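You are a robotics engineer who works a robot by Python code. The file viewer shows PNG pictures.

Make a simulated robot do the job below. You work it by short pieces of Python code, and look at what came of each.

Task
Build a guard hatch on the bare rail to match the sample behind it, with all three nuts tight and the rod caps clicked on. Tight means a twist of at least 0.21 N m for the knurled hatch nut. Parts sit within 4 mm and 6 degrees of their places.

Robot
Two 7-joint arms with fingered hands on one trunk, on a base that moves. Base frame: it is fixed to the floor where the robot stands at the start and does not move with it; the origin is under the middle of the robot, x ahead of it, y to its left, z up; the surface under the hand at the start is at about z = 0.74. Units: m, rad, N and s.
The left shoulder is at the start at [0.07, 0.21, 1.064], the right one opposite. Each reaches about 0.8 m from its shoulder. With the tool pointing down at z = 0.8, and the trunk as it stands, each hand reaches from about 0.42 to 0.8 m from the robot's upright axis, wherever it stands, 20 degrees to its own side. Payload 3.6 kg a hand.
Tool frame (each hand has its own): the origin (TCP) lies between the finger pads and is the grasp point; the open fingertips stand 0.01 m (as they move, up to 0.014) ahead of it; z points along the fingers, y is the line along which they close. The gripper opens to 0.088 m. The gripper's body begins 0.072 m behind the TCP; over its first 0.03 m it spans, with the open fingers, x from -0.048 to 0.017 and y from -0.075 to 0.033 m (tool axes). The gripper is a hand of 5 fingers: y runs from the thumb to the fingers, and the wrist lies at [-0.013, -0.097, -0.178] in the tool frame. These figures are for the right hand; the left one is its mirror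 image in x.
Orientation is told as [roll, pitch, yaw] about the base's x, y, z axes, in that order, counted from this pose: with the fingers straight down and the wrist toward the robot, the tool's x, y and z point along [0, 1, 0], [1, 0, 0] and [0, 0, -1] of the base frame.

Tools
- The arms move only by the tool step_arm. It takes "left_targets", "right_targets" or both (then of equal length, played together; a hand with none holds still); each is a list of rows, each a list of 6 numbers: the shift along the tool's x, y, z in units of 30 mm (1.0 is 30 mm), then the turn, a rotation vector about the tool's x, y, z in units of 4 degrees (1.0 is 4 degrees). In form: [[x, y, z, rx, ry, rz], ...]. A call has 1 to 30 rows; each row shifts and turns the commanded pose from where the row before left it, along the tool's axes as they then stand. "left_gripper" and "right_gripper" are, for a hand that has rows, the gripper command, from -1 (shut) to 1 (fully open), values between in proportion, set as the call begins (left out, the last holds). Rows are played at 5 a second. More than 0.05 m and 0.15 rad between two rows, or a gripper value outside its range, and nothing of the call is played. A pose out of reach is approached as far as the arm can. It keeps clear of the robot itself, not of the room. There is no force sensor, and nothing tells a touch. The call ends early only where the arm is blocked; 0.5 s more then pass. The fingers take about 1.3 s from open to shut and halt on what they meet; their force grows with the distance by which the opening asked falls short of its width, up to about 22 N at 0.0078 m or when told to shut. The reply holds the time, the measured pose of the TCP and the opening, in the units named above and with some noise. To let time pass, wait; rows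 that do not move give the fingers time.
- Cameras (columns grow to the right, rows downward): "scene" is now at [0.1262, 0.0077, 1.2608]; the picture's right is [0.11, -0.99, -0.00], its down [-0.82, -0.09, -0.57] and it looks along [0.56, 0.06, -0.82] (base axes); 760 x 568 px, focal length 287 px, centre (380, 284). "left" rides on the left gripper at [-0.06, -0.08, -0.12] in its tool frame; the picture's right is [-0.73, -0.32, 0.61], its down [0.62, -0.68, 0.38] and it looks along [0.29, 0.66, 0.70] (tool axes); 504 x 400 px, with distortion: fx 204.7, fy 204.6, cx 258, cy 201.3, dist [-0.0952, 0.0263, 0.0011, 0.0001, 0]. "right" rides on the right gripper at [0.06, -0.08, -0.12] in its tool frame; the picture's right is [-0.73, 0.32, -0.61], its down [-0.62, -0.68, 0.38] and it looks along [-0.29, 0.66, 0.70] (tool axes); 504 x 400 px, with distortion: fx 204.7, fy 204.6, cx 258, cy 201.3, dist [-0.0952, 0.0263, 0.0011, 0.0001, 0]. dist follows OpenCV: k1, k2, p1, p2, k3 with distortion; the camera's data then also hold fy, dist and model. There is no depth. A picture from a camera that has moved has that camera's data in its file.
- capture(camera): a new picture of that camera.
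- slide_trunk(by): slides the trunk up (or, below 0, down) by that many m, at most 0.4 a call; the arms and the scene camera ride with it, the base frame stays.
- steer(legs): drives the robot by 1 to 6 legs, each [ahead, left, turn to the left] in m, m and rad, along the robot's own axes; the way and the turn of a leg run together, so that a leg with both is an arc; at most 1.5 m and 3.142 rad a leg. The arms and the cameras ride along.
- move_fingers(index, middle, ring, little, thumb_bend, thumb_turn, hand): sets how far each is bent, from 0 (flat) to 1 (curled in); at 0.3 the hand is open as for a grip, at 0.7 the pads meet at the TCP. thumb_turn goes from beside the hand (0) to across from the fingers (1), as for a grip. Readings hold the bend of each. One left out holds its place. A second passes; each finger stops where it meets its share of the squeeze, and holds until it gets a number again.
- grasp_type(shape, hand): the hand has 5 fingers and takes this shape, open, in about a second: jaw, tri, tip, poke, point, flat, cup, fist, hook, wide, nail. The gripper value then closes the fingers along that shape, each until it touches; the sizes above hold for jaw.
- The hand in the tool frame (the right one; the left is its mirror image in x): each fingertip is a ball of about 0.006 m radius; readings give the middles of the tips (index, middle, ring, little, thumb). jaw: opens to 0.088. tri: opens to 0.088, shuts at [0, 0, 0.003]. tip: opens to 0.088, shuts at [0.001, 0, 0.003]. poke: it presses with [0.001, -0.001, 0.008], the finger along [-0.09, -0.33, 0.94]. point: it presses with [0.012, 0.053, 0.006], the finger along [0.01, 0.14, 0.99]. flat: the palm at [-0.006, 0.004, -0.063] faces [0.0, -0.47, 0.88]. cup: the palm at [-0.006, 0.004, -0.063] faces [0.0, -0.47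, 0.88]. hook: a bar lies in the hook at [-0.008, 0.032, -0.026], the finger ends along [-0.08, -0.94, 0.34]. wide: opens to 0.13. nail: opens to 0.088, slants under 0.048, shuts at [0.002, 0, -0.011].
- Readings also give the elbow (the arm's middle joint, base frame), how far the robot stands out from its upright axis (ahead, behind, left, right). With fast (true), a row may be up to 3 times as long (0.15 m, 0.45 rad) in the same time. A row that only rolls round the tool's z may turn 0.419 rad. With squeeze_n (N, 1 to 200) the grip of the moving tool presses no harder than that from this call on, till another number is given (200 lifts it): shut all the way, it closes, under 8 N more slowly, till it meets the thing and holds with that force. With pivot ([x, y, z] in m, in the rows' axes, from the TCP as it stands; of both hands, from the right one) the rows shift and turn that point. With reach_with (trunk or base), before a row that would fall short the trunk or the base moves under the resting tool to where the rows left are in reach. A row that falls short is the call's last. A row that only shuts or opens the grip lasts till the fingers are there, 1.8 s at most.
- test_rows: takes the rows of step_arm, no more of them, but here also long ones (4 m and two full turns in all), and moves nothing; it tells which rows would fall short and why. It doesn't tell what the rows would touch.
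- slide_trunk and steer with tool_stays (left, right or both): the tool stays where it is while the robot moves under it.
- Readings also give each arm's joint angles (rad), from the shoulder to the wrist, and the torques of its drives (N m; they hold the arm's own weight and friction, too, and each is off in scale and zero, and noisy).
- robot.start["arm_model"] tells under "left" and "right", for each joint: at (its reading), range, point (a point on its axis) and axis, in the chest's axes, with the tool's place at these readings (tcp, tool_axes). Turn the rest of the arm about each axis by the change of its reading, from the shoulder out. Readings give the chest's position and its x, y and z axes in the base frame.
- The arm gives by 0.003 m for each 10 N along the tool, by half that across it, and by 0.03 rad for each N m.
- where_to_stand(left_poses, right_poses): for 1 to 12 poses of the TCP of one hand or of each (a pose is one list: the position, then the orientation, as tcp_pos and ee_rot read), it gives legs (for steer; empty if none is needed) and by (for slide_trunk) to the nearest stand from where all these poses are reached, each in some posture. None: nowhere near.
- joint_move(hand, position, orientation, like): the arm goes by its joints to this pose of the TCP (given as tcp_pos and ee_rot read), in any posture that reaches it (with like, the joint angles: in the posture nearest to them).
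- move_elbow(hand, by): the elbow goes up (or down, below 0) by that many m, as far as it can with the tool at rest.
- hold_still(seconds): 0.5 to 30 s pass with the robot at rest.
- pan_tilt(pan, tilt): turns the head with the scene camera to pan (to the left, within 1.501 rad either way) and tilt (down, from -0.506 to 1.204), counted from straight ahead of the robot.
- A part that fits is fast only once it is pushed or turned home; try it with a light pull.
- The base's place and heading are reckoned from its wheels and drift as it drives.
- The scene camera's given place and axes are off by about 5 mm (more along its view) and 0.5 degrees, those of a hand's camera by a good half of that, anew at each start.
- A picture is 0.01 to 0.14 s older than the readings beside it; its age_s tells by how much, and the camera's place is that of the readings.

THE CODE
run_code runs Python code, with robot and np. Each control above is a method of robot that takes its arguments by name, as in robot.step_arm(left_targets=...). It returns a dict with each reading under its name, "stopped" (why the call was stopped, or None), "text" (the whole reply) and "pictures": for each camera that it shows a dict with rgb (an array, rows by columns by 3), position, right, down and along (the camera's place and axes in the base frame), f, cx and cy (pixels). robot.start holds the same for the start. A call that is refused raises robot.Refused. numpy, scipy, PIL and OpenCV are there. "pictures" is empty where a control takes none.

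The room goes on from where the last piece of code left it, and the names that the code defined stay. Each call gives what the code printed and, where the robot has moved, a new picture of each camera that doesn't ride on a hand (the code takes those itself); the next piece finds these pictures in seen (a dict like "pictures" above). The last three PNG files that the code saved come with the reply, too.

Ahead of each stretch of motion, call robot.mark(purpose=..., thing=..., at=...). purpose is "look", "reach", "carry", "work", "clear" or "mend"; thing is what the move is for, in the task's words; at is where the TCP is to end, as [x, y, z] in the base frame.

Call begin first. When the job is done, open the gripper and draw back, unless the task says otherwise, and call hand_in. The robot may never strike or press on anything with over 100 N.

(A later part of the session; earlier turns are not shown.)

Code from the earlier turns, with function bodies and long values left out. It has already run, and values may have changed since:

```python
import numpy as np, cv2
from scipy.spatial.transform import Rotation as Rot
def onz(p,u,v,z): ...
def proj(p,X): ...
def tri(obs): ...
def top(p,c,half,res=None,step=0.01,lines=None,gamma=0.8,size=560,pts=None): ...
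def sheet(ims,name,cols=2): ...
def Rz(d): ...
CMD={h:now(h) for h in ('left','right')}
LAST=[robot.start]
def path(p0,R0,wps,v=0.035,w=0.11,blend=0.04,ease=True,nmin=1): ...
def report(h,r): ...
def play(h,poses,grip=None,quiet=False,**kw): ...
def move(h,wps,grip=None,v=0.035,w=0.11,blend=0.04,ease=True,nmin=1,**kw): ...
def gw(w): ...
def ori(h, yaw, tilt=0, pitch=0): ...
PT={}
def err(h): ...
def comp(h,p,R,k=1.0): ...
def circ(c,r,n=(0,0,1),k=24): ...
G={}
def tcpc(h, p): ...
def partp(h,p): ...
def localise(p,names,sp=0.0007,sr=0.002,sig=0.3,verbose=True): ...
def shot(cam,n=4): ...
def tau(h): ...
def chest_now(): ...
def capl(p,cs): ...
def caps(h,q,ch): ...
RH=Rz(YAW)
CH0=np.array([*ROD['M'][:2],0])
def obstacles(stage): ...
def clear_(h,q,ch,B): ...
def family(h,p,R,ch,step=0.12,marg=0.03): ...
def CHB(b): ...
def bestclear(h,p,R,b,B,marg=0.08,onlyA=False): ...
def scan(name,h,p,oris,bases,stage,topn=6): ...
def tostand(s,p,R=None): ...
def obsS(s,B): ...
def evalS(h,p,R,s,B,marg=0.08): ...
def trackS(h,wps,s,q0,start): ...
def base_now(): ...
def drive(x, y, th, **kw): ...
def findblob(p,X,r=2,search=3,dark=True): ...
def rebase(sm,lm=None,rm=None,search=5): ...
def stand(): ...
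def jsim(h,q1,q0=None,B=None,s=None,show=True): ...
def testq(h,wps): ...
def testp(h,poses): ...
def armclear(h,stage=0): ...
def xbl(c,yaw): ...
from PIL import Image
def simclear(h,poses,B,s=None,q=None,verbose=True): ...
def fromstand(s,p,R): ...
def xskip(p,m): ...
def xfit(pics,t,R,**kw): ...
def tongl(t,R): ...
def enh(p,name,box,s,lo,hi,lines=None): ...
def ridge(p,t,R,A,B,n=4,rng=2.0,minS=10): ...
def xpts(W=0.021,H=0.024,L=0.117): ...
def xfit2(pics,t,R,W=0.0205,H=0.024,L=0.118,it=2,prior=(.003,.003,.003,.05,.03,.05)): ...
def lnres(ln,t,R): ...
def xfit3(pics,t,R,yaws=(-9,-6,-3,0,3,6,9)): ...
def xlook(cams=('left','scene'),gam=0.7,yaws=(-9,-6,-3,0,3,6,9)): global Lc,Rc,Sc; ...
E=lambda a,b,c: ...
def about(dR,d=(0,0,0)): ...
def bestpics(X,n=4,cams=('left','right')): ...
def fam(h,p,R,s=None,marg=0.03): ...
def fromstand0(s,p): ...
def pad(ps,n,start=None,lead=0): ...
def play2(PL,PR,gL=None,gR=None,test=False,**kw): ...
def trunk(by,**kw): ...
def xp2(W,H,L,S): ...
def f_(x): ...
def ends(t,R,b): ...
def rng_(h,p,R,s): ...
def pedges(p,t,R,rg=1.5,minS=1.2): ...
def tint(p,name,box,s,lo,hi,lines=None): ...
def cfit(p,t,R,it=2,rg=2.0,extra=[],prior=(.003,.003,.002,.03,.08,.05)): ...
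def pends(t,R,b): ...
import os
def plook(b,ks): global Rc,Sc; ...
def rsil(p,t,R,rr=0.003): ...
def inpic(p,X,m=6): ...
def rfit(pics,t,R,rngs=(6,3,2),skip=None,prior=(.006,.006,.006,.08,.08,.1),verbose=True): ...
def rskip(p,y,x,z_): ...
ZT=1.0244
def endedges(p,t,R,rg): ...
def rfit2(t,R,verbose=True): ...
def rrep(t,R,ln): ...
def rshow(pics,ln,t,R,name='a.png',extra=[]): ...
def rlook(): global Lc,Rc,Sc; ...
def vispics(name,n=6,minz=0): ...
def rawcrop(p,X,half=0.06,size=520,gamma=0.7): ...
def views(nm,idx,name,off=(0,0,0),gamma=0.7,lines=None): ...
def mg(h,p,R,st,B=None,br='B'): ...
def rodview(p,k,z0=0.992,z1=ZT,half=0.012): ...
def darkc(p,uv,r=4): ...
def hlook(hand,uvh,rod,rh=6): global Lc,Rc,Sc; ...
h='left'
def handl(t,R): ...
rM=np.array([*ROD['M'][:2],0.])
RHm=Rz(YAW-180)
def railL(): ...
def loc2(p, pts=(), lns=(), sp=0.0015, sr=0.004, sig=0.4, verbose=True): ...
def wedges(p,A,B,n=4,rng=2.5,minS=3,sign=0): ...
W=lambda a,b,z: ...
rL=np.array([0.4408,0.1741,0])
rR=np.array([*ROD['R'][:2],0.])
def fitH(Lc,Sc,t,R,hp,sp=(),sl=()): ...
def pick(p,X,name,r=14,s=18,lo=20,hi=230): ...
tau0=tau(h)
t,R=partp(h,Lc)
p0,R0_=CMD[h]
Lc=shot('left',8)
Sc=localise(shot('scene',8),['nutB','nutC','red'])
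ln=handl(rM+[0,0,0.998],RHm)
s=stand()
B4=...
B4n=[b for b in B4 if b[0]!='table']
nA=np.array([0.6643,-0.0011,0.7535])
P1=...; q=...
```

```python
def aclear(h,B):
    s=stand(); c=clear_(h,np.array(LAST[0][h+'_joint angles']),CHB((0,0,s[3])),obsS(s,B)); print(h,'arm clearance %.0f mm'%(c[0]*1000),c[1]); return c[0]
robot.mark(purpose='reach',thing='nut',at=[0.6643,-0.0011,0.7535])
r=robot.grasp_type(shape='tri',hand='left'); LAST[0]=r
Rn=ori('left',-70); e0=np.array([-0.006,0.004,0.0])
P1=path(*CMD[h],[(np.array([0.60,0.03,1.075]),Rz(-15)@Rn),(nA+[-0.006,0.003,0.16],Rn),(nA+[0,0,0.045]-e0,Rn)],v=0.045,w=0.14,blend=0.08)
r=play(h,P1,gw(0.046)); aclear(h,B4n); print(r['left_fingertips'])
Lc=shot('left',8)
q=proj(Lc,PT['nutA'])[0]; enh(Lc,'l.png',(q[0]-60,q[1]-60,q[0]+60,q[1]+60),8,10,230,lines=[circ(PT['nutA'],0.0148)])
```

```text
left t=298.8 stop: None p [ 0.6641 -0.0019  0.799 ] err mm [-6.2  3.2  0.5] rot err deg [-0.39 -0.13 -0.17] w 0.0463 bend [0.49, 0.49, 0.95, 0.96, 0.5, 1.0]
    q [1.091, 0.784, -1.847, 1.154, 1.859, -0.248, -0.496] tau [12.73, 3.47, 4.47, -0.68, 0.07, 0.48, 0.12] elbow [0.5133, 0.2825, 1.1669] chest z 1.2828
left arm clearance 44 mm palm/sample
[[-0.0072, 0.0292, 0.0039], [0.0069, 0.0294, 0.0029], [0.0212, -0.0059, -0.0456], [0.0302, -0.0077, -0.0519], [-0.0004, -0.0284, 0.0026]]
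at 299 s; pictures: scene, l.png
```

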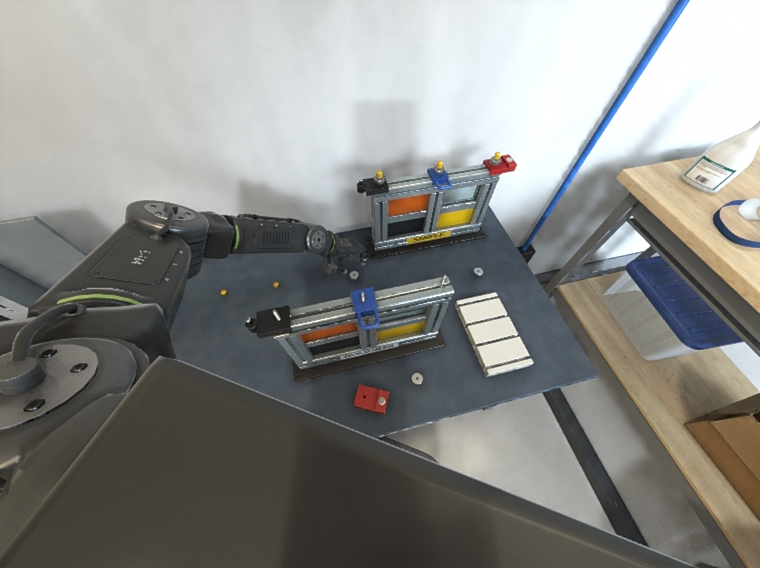

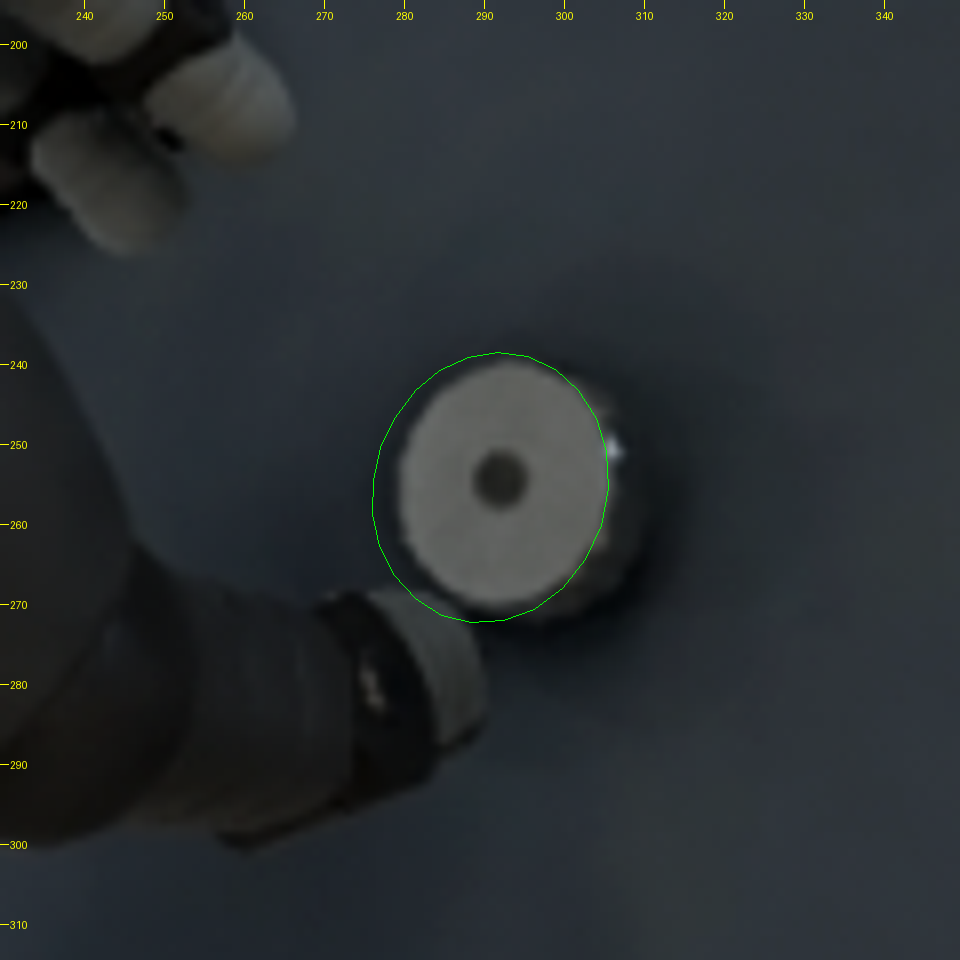

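```python
uv=darkc(Lc,(292,254.5),5); tN=onz(Lc,*uv,0.7562); print(tN)
Sc=localise(shot('scene',8),['nutB','nutC','red'])
print(tri([(Lc,*uv),(Sc,*findblob(Sc,PT['nutA'],search=2))]))
q_=dict(Lc); q_['rgb']=np.clip(Lc['rgb']*1.9,0,255).astype(np.uint8)
top(q_,tN,0.025,size=700,step=0.005,lines=[circ(tN,0.013),circ(tN,0.003)]).save('t.png')
g=np.array([tN[0],tN[1],0.7535]); pc,Rc_=comp(h,g,Rn)
P1=path(*CMD[h],[(pc+[0,0,0.025],Rc_),(pc,Rc_)],v=0.015,blend=0.01); simclear(h,P1,B4n); print(testp(h,P1))
```

```text
[ 0.6626 -0.0012  0.7562]
loc scene 3 [-0.  -0.1  0. ] [-0.02  0.01 -0.06] res [0.1 0.  0.1]
(array([ 0.6621, -0.0009,  0.7584]), array([0.0007, 0.0007]))
[(0, 0.8, 36, 'palm/sample'), (0, 0.84, 36, 'palm/sample'), (0, 0.9, 37, 'palm/sample'), (0, 0.86, 37, 'palm/sample'), (0, 0.83, 33, 'elbow/hinge')] 
 q [ 0.88  0.64 -1.58  0.87  1.98 -0.34 -0.81]
every row is in reach
at 299 s; pictures: scene, t.png
```

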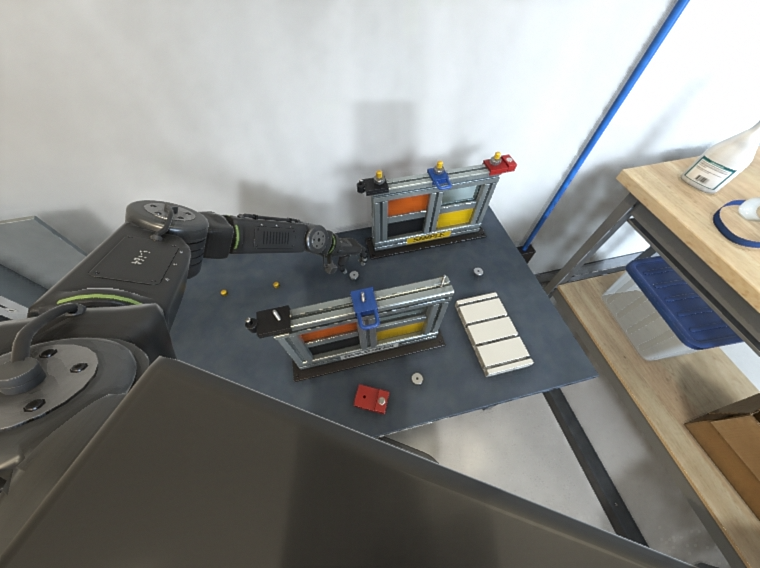

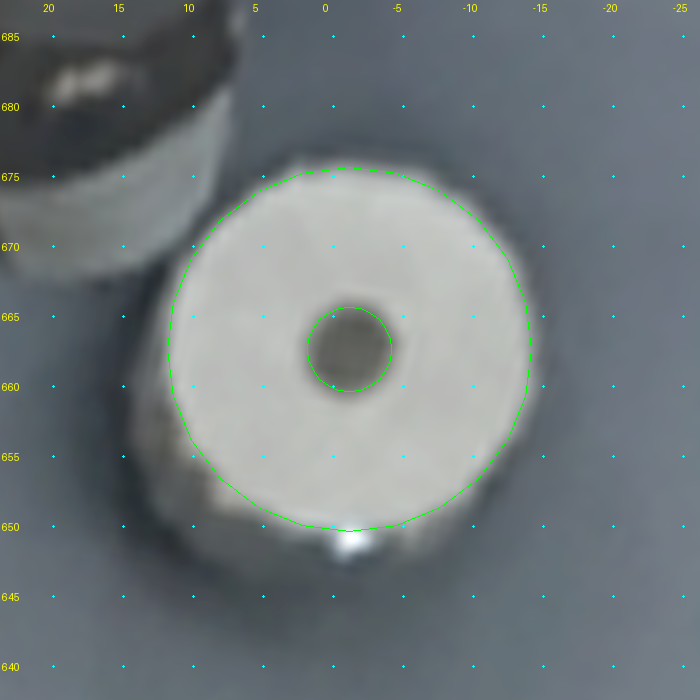

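```python
g=np.array([0.6625,-0.0012,0.7542]); pc,Rc_=comp(h,g,Rn)
r=move(h,[(pc+[0,0,0.025],Rc_),(pc,Rc_)],v=0.015,blend=0.01); aclear(h,B4n)
Lc=shot('left',8); tN=onz(Lc,*darkc(Lc,proj(Lc,tN)[0],6),0.7562); pt,Rt=tcpc(h,Lc); print(tN,Rt.T@(tN-pt))
enh(Lc,'l.png',(205,180,315,310),7,10,150,lines=[circ(tN,0.013)])
```

```text
left t=300.4 stop: None p [ 0.6623 -0.0004  0.7556] err mm [-6.4  4.   1.8] rot err deg [-0.01  0.05  0.08] w 0.0463 bend [0.49, 0.49, 0.95, 0.96, 0.5, 1.0]
    q [0.922, 0.688, -1.667, 0.96, 1.955, -0.286, -0.719] tau [11.93, 3.37, 4.32, -0.51, 0.22, 0.25, 0.05] elbow [0.4952, 0.2662, 1.1252] chest z 1.2828
left arm clearance 42 mm elbow/hinge
[ 0.6639 -0.0008  0.7562] [ 0.0013  0.0009 -0.0006]
at 300 s; pictures: scene, l.png
```

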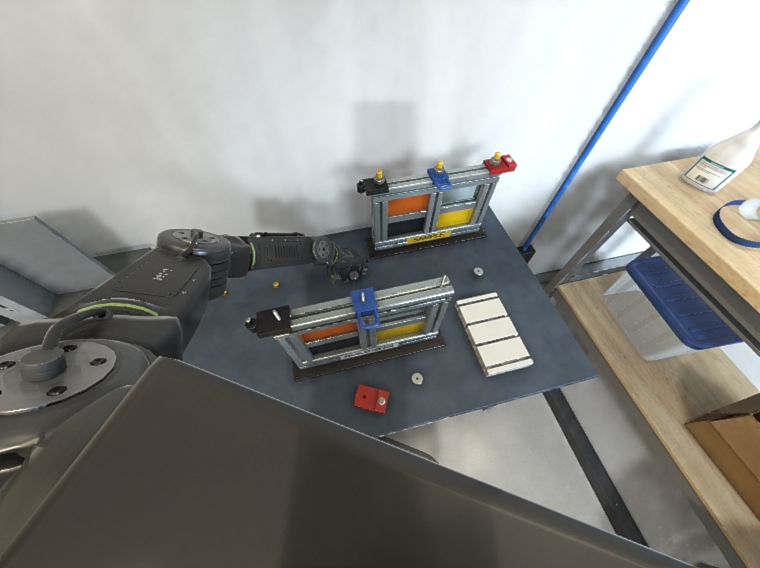

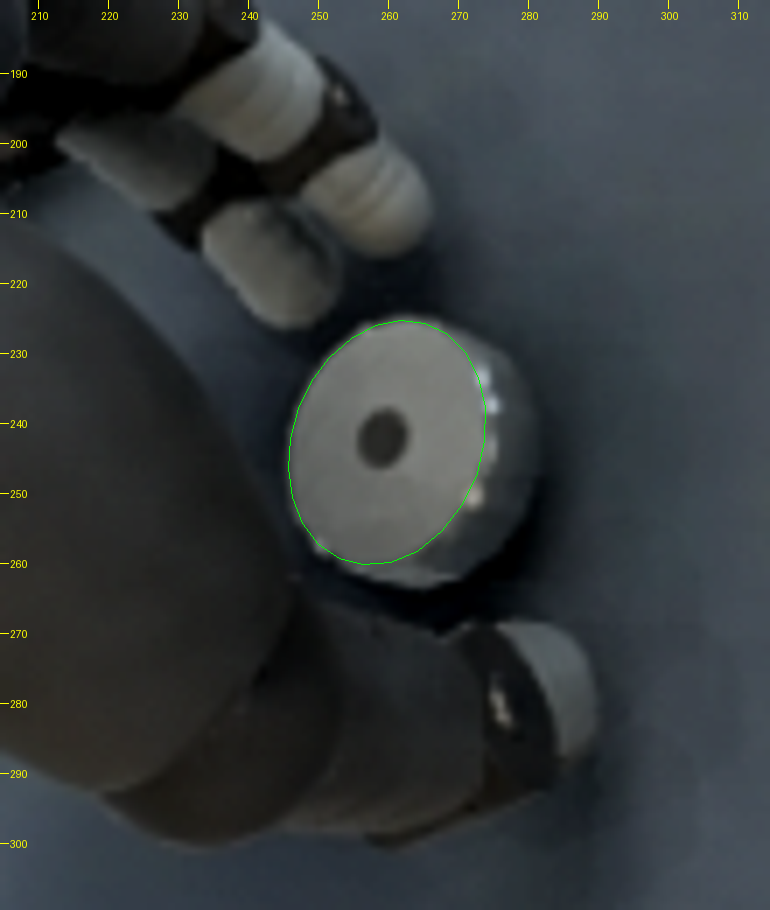

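```python
p0,R0_=CMD[h]
r=play(h,[(p0+[0.0003,0,-0.0017],R0_)]*4,-1,squeeze_n=10); print(r['left_fingertips'])
Lc=shot('left',8); tN=onz(Lc,*darkc(Lc,(259,242),6),0.7562); pt,Rt=tcpc(h,Lc); print(tN,Rt.T@(tN-pt))
enh(Lc,'l.png',(205,180,315,310),7,10,150,lines=[circ(tN,0.013)])
```

```text
left t=301.8 stop: None p [ 0.6633 -0.0011  0.7519] err mm [-5.7  3.3 -0.1] rot err deg [-0.02  0.25  0.17] w 0.0218 bend [0.62, 0.61, 0.95, 0.96, 0.58, 1.0]
    q [0.911, 0.681, -1.649, 0.942, 1.963, -0.293, -0.742] tau [12.14, 4.16, 4.04, -0.28, 0.16, 0.36, 0.07] elbow [0.4919, 0.2653, 1.1218] chest z 1.2828
[[-0.0066, 0.0143, 0.0031], [0.0073, 0.0157, 0.0028], [0.0218, -0.0066, -0.0476], [0.0302, -0.0077, -0.0519], [-0.0001, -0.0188, 0.0034]]
[0.6621 0.0018 0.7562] [-0.0001 -0.0031 -0.0043]
at 302 s; pictures: scene, l.png
```

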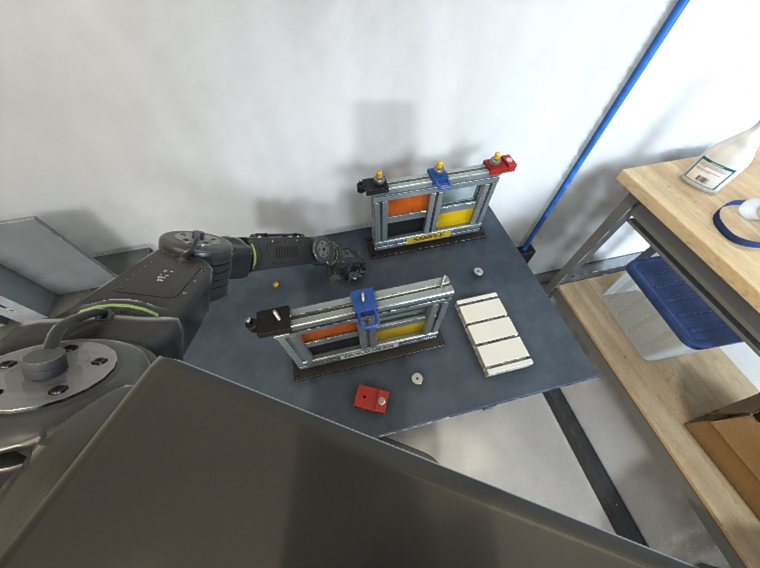

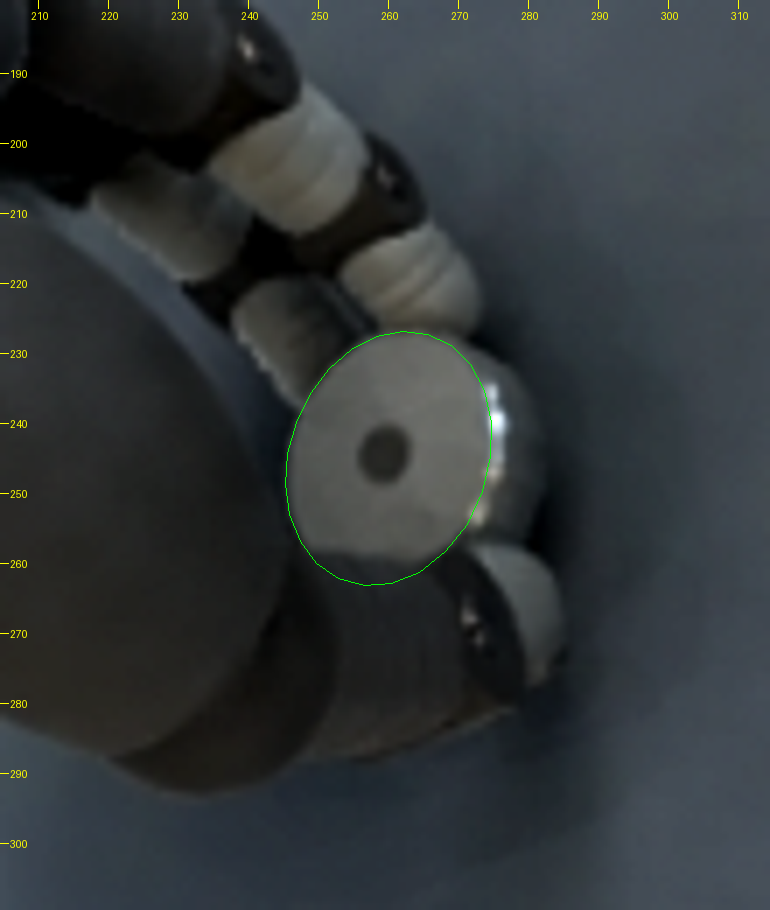

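```python
PT.pop('nutA',None); SM=['nutB','nutC','red']
G[h]=(np.array([0.0006,-0.002,-0.0028]),Rt.T@np.eye(3))
Rm=ori('left',-98); e,E_=err(h)
tgt=rM+[0,0,1.047]-Rm@G[h][0]
p0,R0_=CMD[h]
P1=path(p0,R0_,[(p0+[-0.002,0,0.04],R0_),(np.array([0.60,0.02,1.07]),ori('left',-90)),(tgt-[-0.008,0.003,0]+[0.02,0,0.02],Rm),(tgt-[-0.008,0.003,0.0005],Rm)],v=0.042,blend=0.06)
simclear(h,P1,B4n); print(len(P1),testp(h,P1))
```

```text
[(0, 0.88, 37, 'palm/sample'), (0, 0.73, 43, 'palm/sample'), (0, 0.68, 53, 'palm/sample'), (0, 0.68, 63, 'palm/sample'), (0, 0.71, 73, 'palm/sample'), (0, 0.75, 85, 'palm/sample'), (0, 0.7, 107, 'palm/sample'), (0, 0.62, 136, 'palm/sample'), (0, 0.53, 148, 'palm/rodM'), (0, 0.39, 120, 'palm/rodM'), (0, 0.26, 95, 'palm/rodM'), (0, 0.18, 74, 'palm/rodM'), (0, 0.15, 62, 'palm/rodM')] 
 q [ 1.55  1.24 -1.79  2.36  1.35 -0.76  0.08]
13 every row is in reach
at 302 s; pictures: scene
```

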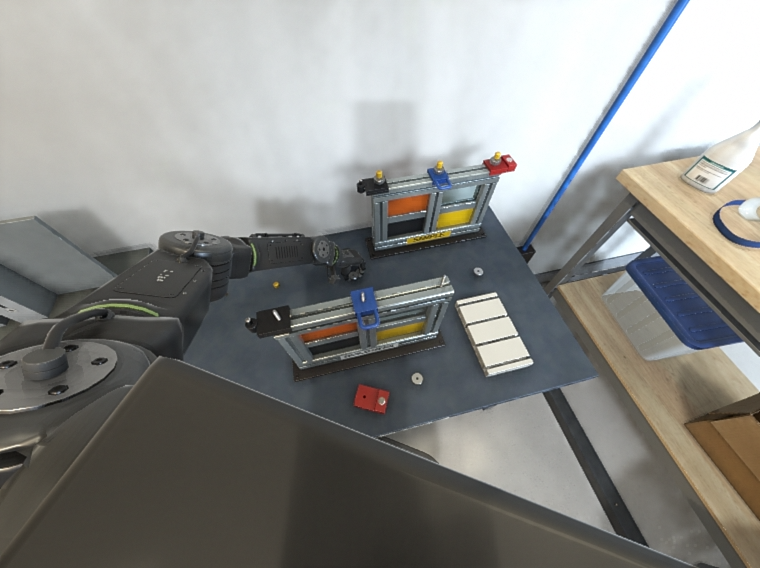

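```python
robot.mark(purpose='carry',thing='nut',at=[float(rM[0]),float(rM[1]),1.012])
r=play(h,P1); print(r['left_fingertips'])
def nutl(t,R=np.eye(3)): return [t+circ(np.zeros(3),0.013)@R.T,t+circ(np.array([0,0,-0.010]),0.013)@R.T,t+circ(np.zeros(3),0.003)@R.T]
def rodl(c,z0=0.998): return [circ(c+[0,0,ZT],0.003),circ(c+[0,0,z0],0.003),np.array([c+[0,0,z0],c+[0,0,ZT]])]
Lc=shot('left',8); Sc=localise(shot('scene',10),SM); t,R=partp(h,Lc)
enh(Lc,'l.png',(205,180,335,310),7,10,230,lines=nutl(t,R)+rodl(rM)+handl(rM+[0,0,0.998],RHm))
q=proj(Sc,t)[0]; enh(Sc,'s.png',(q[0]-30,q[1]-25,q[0]+30,q[1]+35),14,20,240,lines=nutl(t,R)+rodl(rM))
```

```text
left t=305.6 stop: None p [0.4348 0.0128 1.0458] err mm [-6.4  3.6  2.1] rot err deg [-0.34  0.12 -0.2 ] w 0.0201 bend [0.63, 0.61, 1.0, 1.0, 0.59, 1.0]
    q [1.768, 1.232, -2.028, 2.4, 1.339, -0.691, 0.117] tau [7.67, -0.55, 5.12, 0.13, 0.0, 0.59, 0.15] elbow [0.4971, 0.3986, 1.2951] chest z 1.2828
[[-0.0065, 0.0129, 0.0025], [0.0073, 0.0157, 0.0028], [0.0206, -0.0048, -0.0541], [0.0316, -0.0044, -0.0591], [0.0003, -0.0181, 0.0029]]
loc scene 3 [ 0. -0.  0.] [-0.   -0.01 -0.08] res [0.2 0.1 0.1]
part [0.4357 0.0147 1.0486] [ -0.72  -0.43 -28.54]
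at 306 s; pictures: scene, l.png, s.png
```

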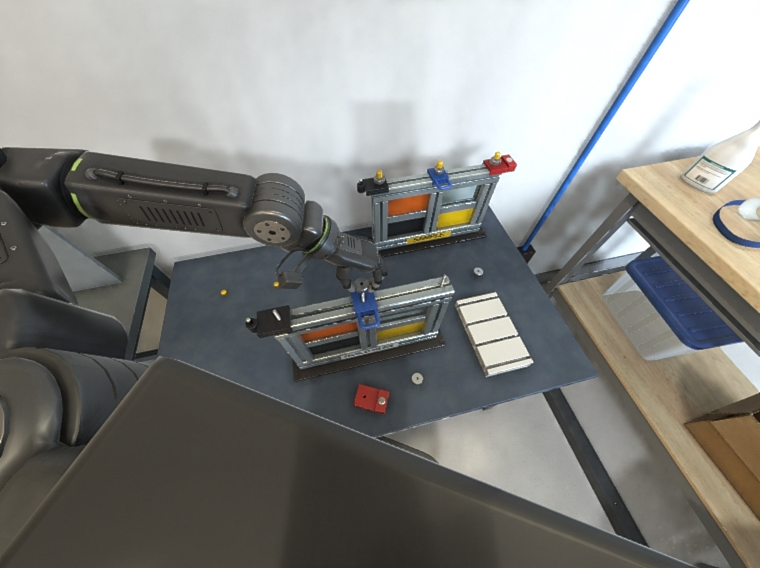

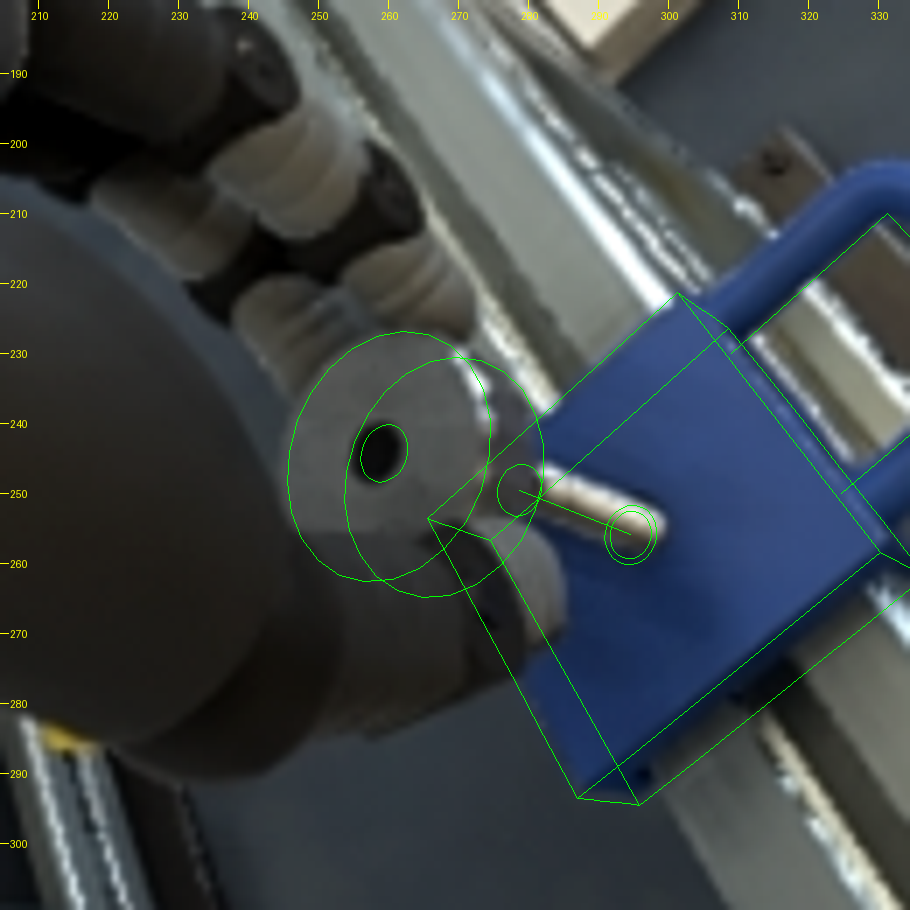

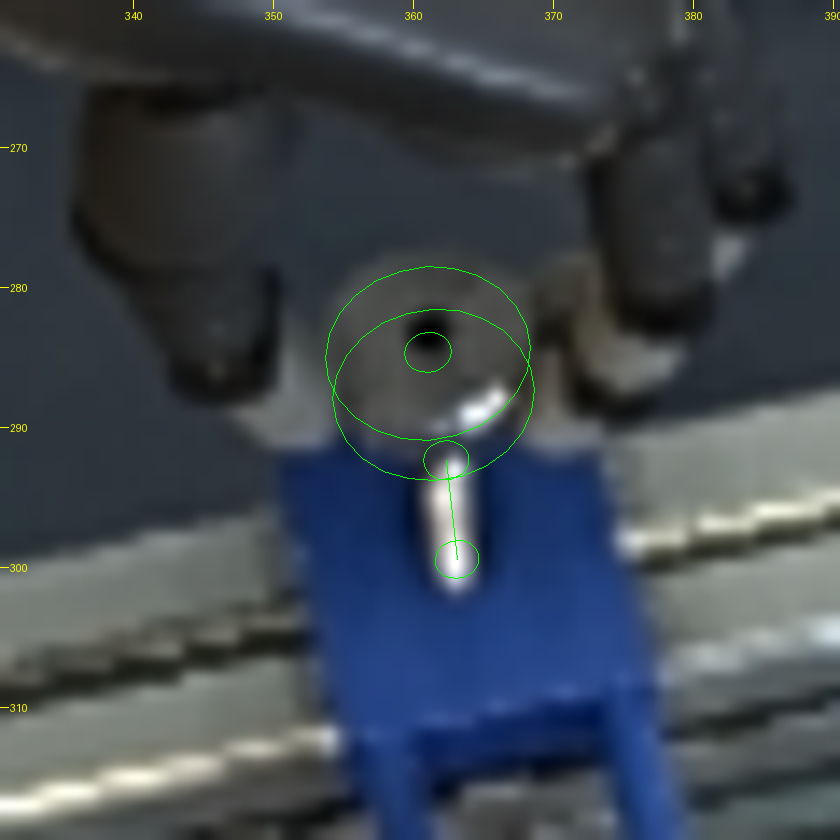

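```python
enh(Lc,'l.png',(240,218,305,272),15,15,130)
hL=darkc(Lc,(258.5,244.5),5); hS=darkc(Sc,(361,283.3),3); print(hL,hS,tri([(Lc,*hL),(Sc,*hS)]))
enh(Sc,'s.png',(347,272,377,305),28,15,150)
```

```text
(np.float64(258.28701144925947), np.float64(244.25829056554574)) (np.float64(361.1795459916715), np.float64(283.310868032644)) (array([0.4369, 0.0142, 1.0495]), array([0.0008, 0.0008]))
at 306 s; pictures: l.png, s.png
```

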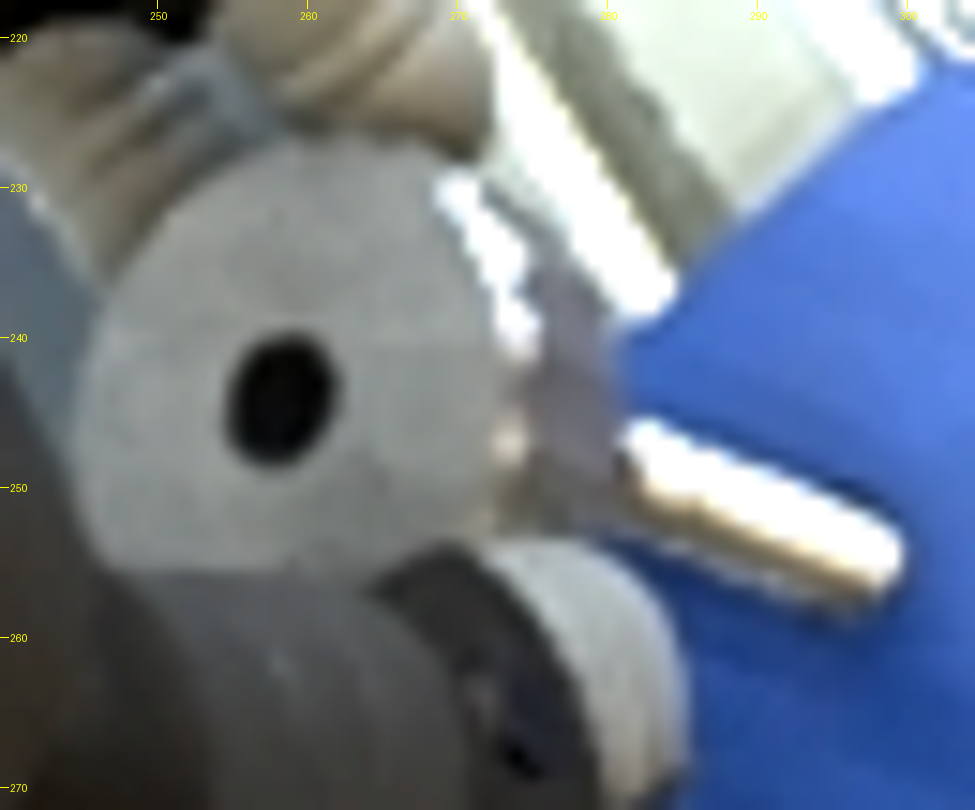

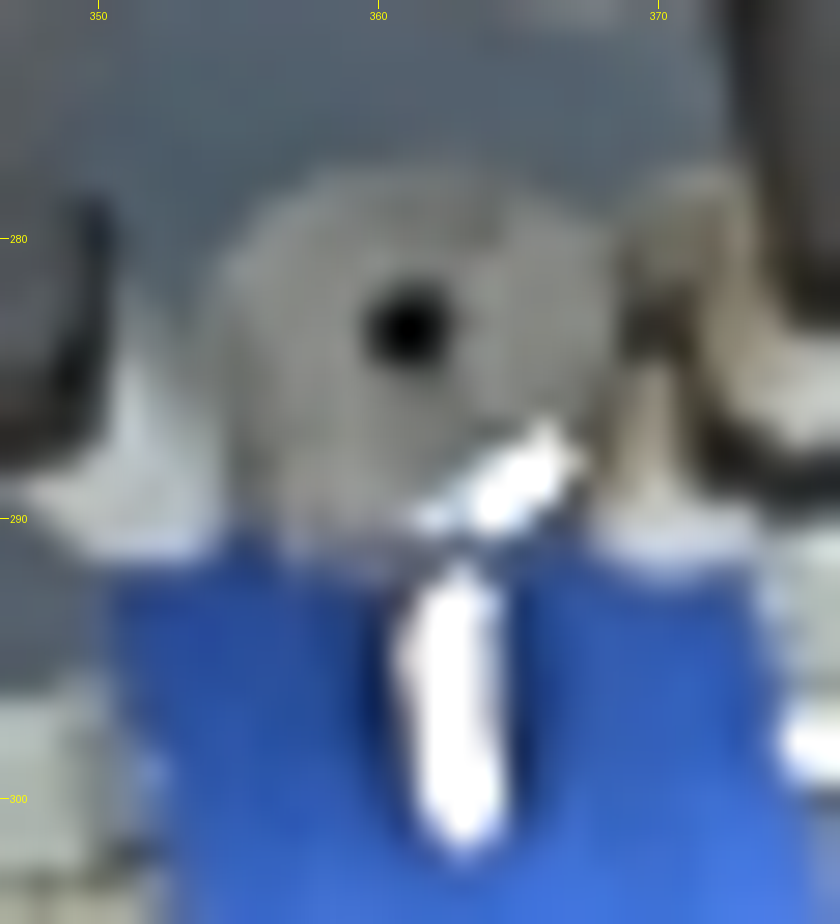

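```python
def marks(p,names,off=(0,0),r=3):
    o=[]
    for n in names:
        q=proj(p,PT[n])[0]
        if not (8<q[0]<p['rgb'].shape[1]-8 and 8<q[1]<p['rgb'].shape[0]-8): continue
        try: uv=np.array(darkc(p,q+off,r))
        except Exception: continue
        print(n,np.round(q,1),np.round(uv-q,1)); 
        if np.linalg.norm(uv-q)<3: o.append((PT[n],uv))
    return o
pts=marks(Lc,['nutC','red','scrR'])
pts+=[(rM+[0,0,0.998],(296.0,255.0))]
lns=[(rM+[0,0,1.015],rM+[0,0,1.022],(282,249.6))]
Lc=loc2(Lc,pts,lns)
print(proj(Sc,[rM+[0,0,0.998],rM+[0,0,ZT]]))
Xh,rs_=tri([(Lc,*hL),(Sc,*hS)]); print(Xh,rs_,np.round((Xh-rM)*1000,1)); pt,Rt=tcpc(h,Lc); print(Rt.T@(Xh-pt))
```

```text
nutC [369.1 203.5] [ 0.5 -0.3]
red [438.3 252.6] [ 0.8 -0.4]
scrR [314.7 203.1] [0.4 0.1]
loc2 left [1.3 0.1 0.5] [-0.05 -0.01 -0.06] res [ 0.   0.1 -0.  -0.   0.1 -0.3 -0.1  0.2 -0.1]
[[363.1476 299.4558]
 [362.3718 292.3714]]
[0.4378 0.014  1.0493] [0.0002 0.0002] [   3.7   -0.2 1049.3]
[ 0.0016 -0.0014 -0.0029]
at 306 s; pictures: none, as the robot has not moved
```

```python
G[h]=(Rt.T@(Xh-pt),Rt.T@np.eye(3))
p0,R0_=CMD[h]
r=move(h,[(p0+[-0.0034,0.0002,-0.0065],R0_)],v=0.006)
def nlook(c,names,base_off=(0,0),sm=None):
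    global Lc,Sc
    Lc=shot('left',8); Sc=localise(shot('scene',10),sm or SM,verbose=False)
    pts=marks(Lc,names)
    Lc=loc2(Lc,pts,sp=0.001,sr=0.002)
    t,R=partp(h,Lc); hL=darkc(Lc,proj(Lc,t)[0],5); hS=darkc(Sc,proj(Sc,t)[0],3)
    Xh,rs_=tri([(Lc,*hL),(Sc,*hS)]); pt,Rt=tcpc(h,Lc)
    print('hole',np.round((Xh-c)*1000,1),'res',np.round(rs_*1000,1),'px',np.round(hL,1),np.round(hS,1),'in tool',np.round(Rt.T@(Xh-pt)*1000,1))
    q=proj(Lc,t)[0]; enh(Lc,'l.png',(q[0]-25,q[1]-30,q[0]+50,q[1]+30),11,10,200,lines=nutl(Xh)+rodl(c))
    q=proj(Sc,t)[0]; enh(Sc,'s.png',(q[0]-18,q[1]-14,q[0]+18,q[1]+22),18,15,200,lines=nutl(Xh)+rodl(c))
    return Xh
Xh=nlook(rM,['nutC','red','scrR'])
```

```text
left t=306.4 stop: None p [0.4329 0.0127 1.0389] err mm [-5.   3.2  1.7] rot err deg [-0.48  0.08 -0.24] w 0.0192 bend [0.64, 0.61, 1.0, 1.0, 0.6, 1.0]
    q [1.745, 1.227, -2.035, 2.405, 1.295, -0.677, 0.143] tau [7.51, -1.24, 5.19, 0.11, -0.05, 0.53, 0.1] elbow [0.4954, 0.3975, 1.2914] chest z 1.2828
nutC [367.9 203. ] [-0.3 -0.1]
red [438.  252.8] [-0.4 -0.1]
scrR [313.2 202.8] [-0.4  0.1]
loc2 left [-0.2  0.2 -0.1] [ 0.02  0.02 -0.03] res [-0.   0.   0.   0.1  0.1 -0.1]
part [0.4344 0.0142 1.0416] [-0.07 -0.02 -0.01]
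hole [   0.9   -0.4 1041.1] res [0.2 0.2] px [258.  244.5] [361.9 287. ] in tool [ 2.2 -1.1 -2.4]
at 306 s; pictures: scene, l.png, s.png
```

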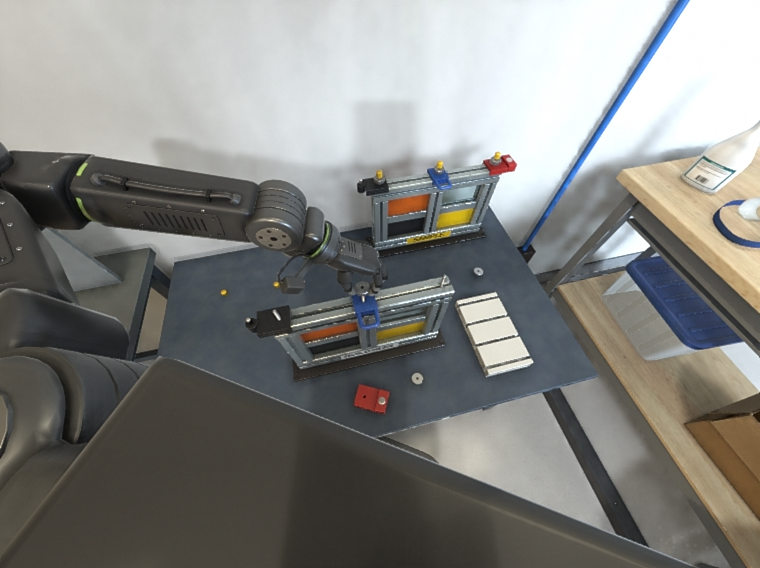

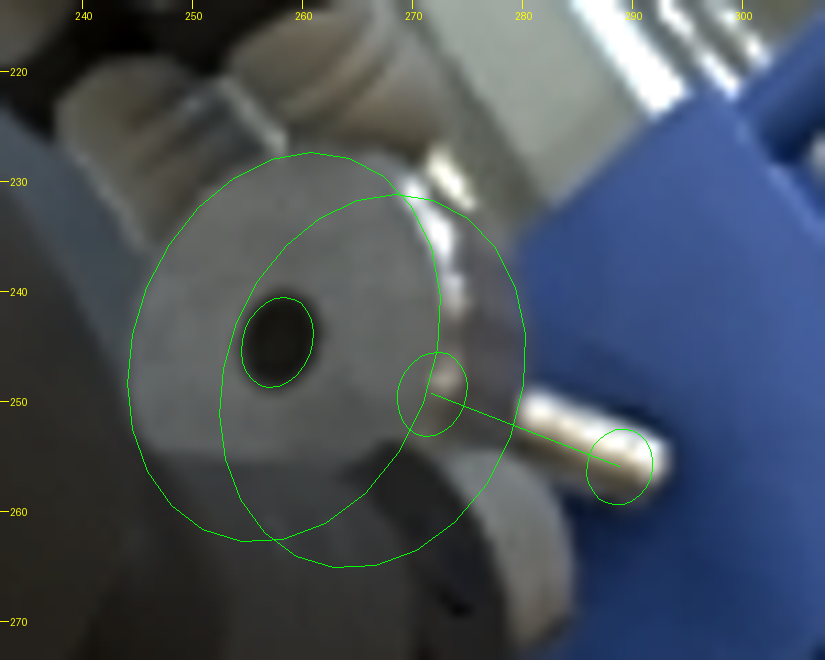

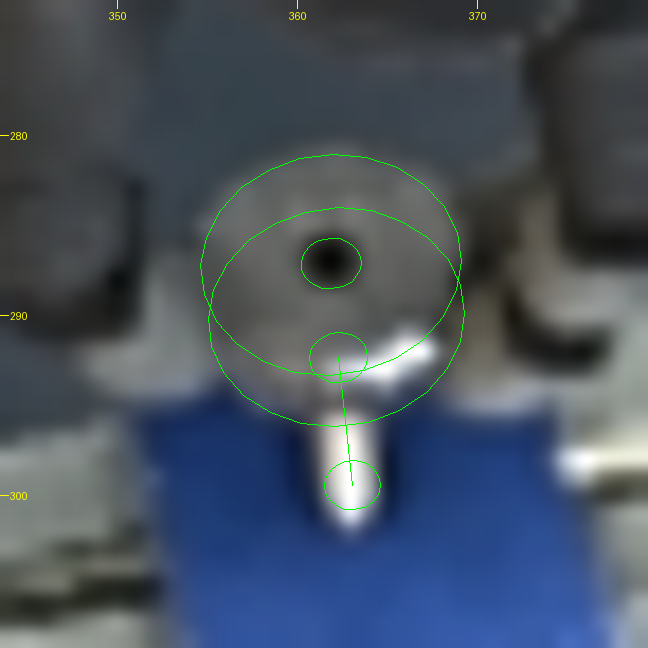

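```python
tau0=tau(h)
p0,R0_=CMD[h]
r=play(h,[(p0+[-0.0012,0,-0.0012],R0_),(p0+[-0.0012,0,-0.0038],R0_),(p0+[-0.0012,0,-0.006],R0_)]); print(tau(h)-tau0,r['left_fingertips'])
Xh=nlook(rM,['nutC','red','scrR'])
```

```text
left t=307.4 stop: None p [0.4301 0.0138 1.0314] err mm [-6.6  4.3  0.2] rot err deg [-0.43  0.09 -0.29] w 0.0191 bend [0.63, 0.61, 1.0, 1.0, 0.6, 1.0]
    q [1.726, 1.223, -2.04, 2.405, 1.265, -0.668, 0.155] tau [7.62, -1.21, 5.1, 0.02, 0.03, 0.58, 0.1] elbow [0.4947, 0.3952, 1.2889] chest z 1.2828
[ 0.11  0.03 -0.09 -0.09  0.08  0.05  0.  ] [[-0.0087, 0.0137, 0.0034], [0.0073, 0.0168, 0.0031], [0.0206, -0.0048, -0.0541], [0.0316, -0.0044, -0.0591], [-0.0004, -0.0181, 0.0028]]
nutC [365.3 202.2] [ 0.6 -0.2]
red [435.8 252.4] [ 0.6 -0.3]
scrR [310.5 202.1] [ 0.3 -0.1]
loc2 left [ 0.5 -0.2 -0. ] [-0.02 -0.04  0.01] res [-0.1 -0.  -0.   0.1  0.1 -0. ]
part [0.4324 0.0148 1.0343] [-0.06 -0.06 -0.03]
hole [  -0.9    0.1 1034.9] res [0.9 0.9] px [257.7 243.9] [362.1 289.3] in tool [ 2.4 -1.  -3.5]
at 307 s; pictures: scene, l.png, s.png
```

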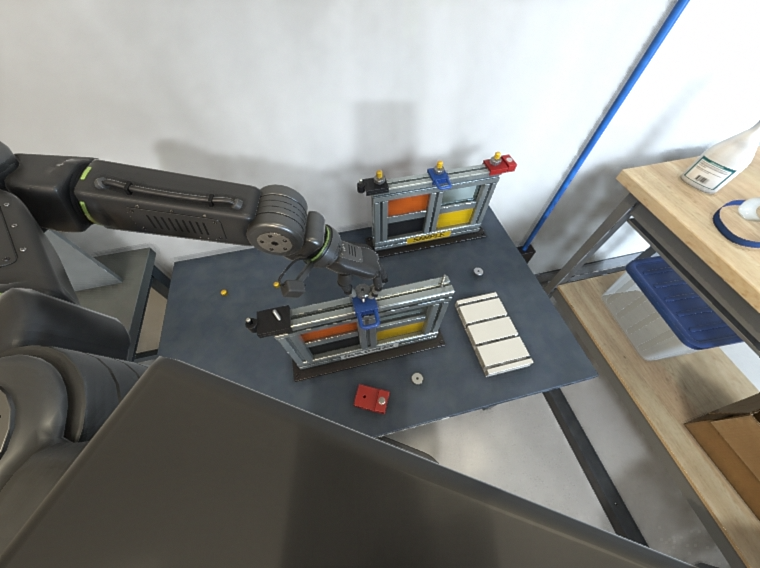

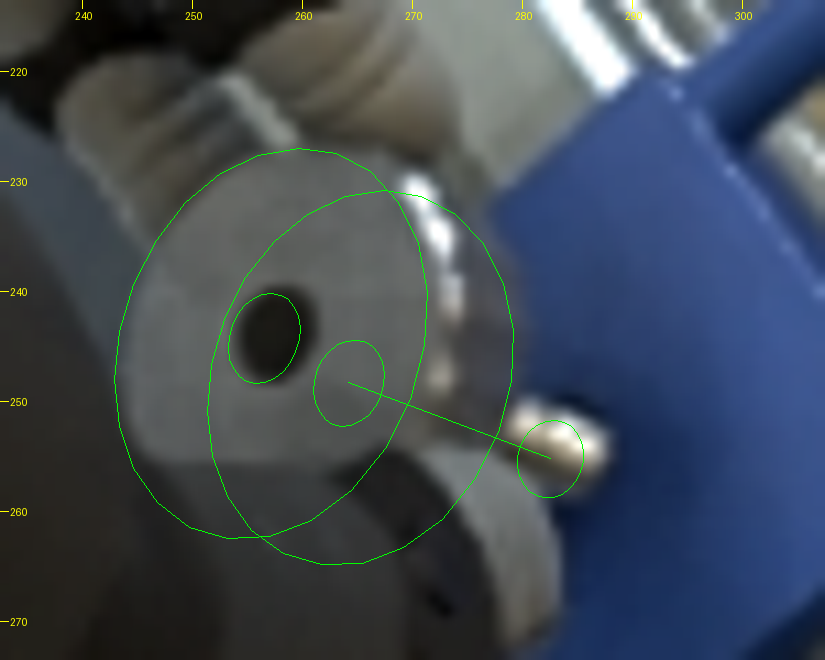

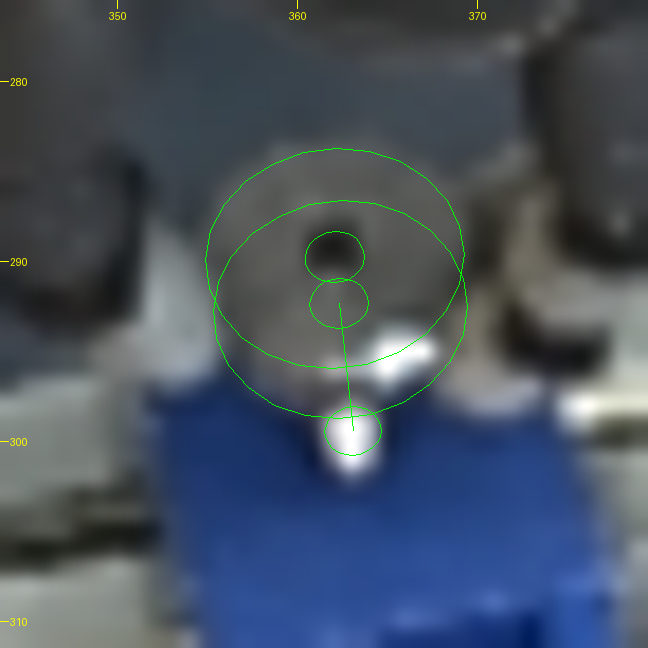

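```python
def hole_px(q0,r=5,n=3):
    p=shot('left',n); return p,np.array(darkc(p,q0,r))
q0=np.array([257.7,243.9])
for i in range(4):
    p0,R0_=CMD[h]; d=np.array([0.0004 if i==0 else 0,0,-0.005])
    r=play(h,[(p0+d/2,R0_),(p0+d,R0_)],quiet=True)
    p=shot('left',3); pt,Rt=tcpc(h,p)
    print('z',round(pt[2],4),'err',np.round((pt-CMD[h][0])*1000,1),'dtau',np.round(tau(h)-tau0,2),'w',r['left_width'],'tips',r['left_fingertips'][0],r['left_fingertips'][4])
    enh(p,'a%d.png'%i,(235,215,305,275),7,10,200)
    if i==0: 
        q1=np.array(darkc(p,q0,5)); print(q1-q0)
        if np.linalg.norm(q1-q0)>1.2: break
    if (pt-CMD[h][0])[2]>0.0025 or abs(tau(h)-tau0)[:4].max()>1.5: break
ims=[Image.open('a%d.png'%k).copy() for k in range(i+1)]
for k in range(i+1): os.remove('a%d.png'%k)
sheet(ims,'t.png')
```

```text
z 1.0268 err [-4.7  5.4  0.6] dtau [ 0.16  1.07 -0.27  0.35 -0.01  0.13 -0.02] w 0.0192 tips [-0.0087, 0.0137, 0.0034] [-0.0004, -0.0181, 0.0028]
[-0.0814  0.0697]
z 1.0224 err [-4.8  4.4  1.2] dtau [ 0.15  0.67 -0.24  0.04  0.01  0.02  0.03] w 0.0196 tips [-0.0076, 0.0134, 0.0039] [-0.0001, -0.0189, 0.0018]
z 1.0166 err [-6.9  5.1  0.4] dtau [-0.2   0.48 -0.33  0.16  0.08  0.07  0.  ] w 0.0197 tips [-0.0076, 0.0134, 0.0039] [-0.0001, -0.0189, 0.0018]
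z 1.0121 err [-6.2  4.7  0.9] dtau [-0.65 -0.2  -0.3   0.31  0.28  0.25 -0.06] w 0.0196 tips [-0.0082, 0.0122, 0.0023] [-0.0001, -0.0189, 0.0018]
at 311 s; pictures: scene, t.png
```

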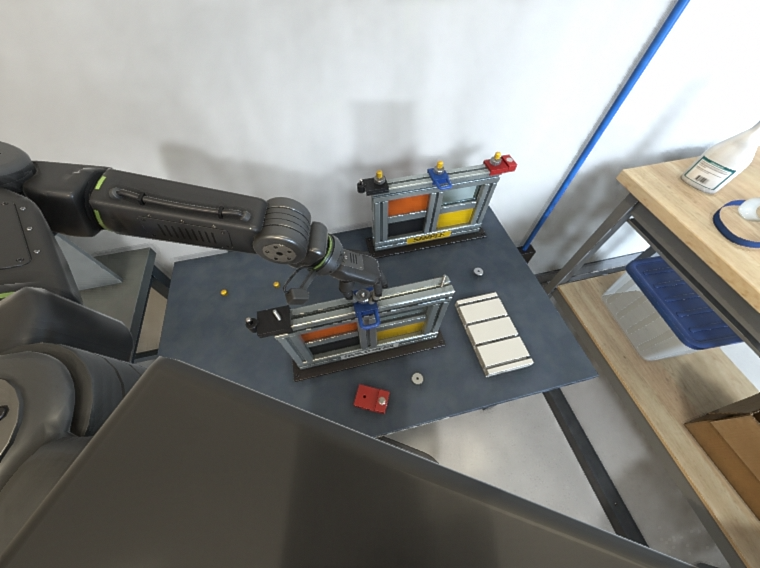

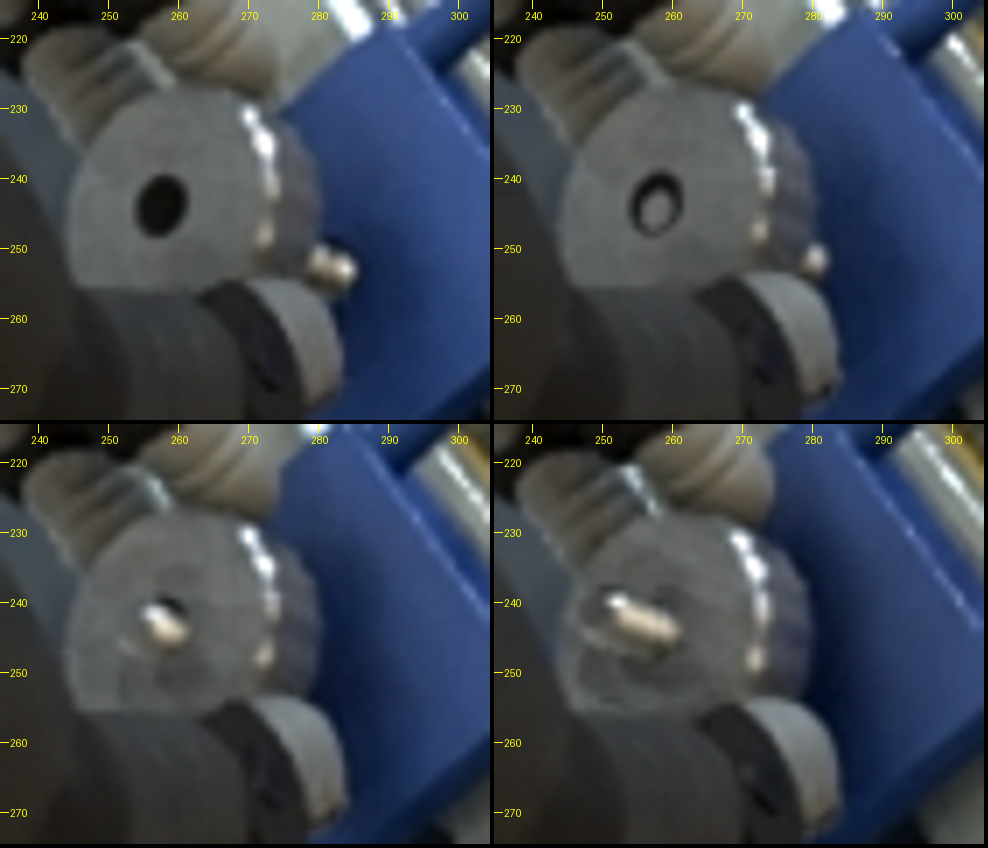

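```python
def yawof(R): 
    y=R@np.array([0,1.,0]); return np.degrees(np.arctan2(y[1],y[0]))
def rollposes(p0,R0_,piv,angs):
    # angs: clockwise steps (deg) about the tool's z through the pivot
    out=[];c=p0+R0_@piv;R=R0_
    for a in angs:
        R=R@Rz(a); out.append((c-R@piv,R))
    return out
def roll(h,angs,piv,grip=None,test=False,**kw):
    rows=[[0.,0.,0.,0.,0.,float(a)/4] for a in angs]; a={h+'_targets':rows,'pivot':[float(x) for x in piv]}
    if test: return robot.test_rows(**a)['text'].split('\n')[0]
    if grip is not None: a[h+'_gripper']=float(grip)
    r=robot.step_arm(**a,**kw); LAST[0]=r; CMD[h]=rollposes(*CMD[h],np.array(piv),angs)[-1]
    if r['stopped']: print('STOPPED',r['text'])
    report(h,r); return r
piv=np.array([0.0018,-0.0012,0.])
print(np.degrees(Rot.from_matrix(CMD[h][1]@ori('left',-98).T).as_rotvec()))
for angs in ([12,22,22,22,22,22,10],[12,23,23,23,23,23,15]):
    print(sum(angs),roll(h,angs,piv,test=True)); simclear(h,rollposes(*CMD[h],piv,angs),B4n)
```

```text
[ 0.  0. -0.]
132 every row is in reach
[(0, 0.24, 29, 'palm/rodM'), (0, 0.38, 29, 'palm/rodM'), (0, 0.4, 29, 'palm/rodM'), (0, 0.18, 29, 'palm/rodM'), (0, 0.03, 28, 'palm/rodM'), (0, 0.03, 28, 'palm/rodM'), (0, 0.04, 28, 'palm/rodM')] 
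 q [ 1.91  0.44 -2.33  1.81  2.29 -1.38 -2.43]
142 every row is in reach
[(0, 0.24, 29, 'palm/rodM'), (0, 0.39, 29, 'palm/rodM'), (0, 0.38, 29, 'palm/rodM'), (0, 0.15, 29, 'palm/rodM'), (0, 0.03, 28, 'palm/rodM'), (0, 0.03, 28, 'palm/rodM'), (0, 0.03, 28, 'palm/rodM')] 
 q [ 1.94  0.38 -2.37  1.82  2.26 -1.38 -2.55]
at 311 s; pictures: scene
```

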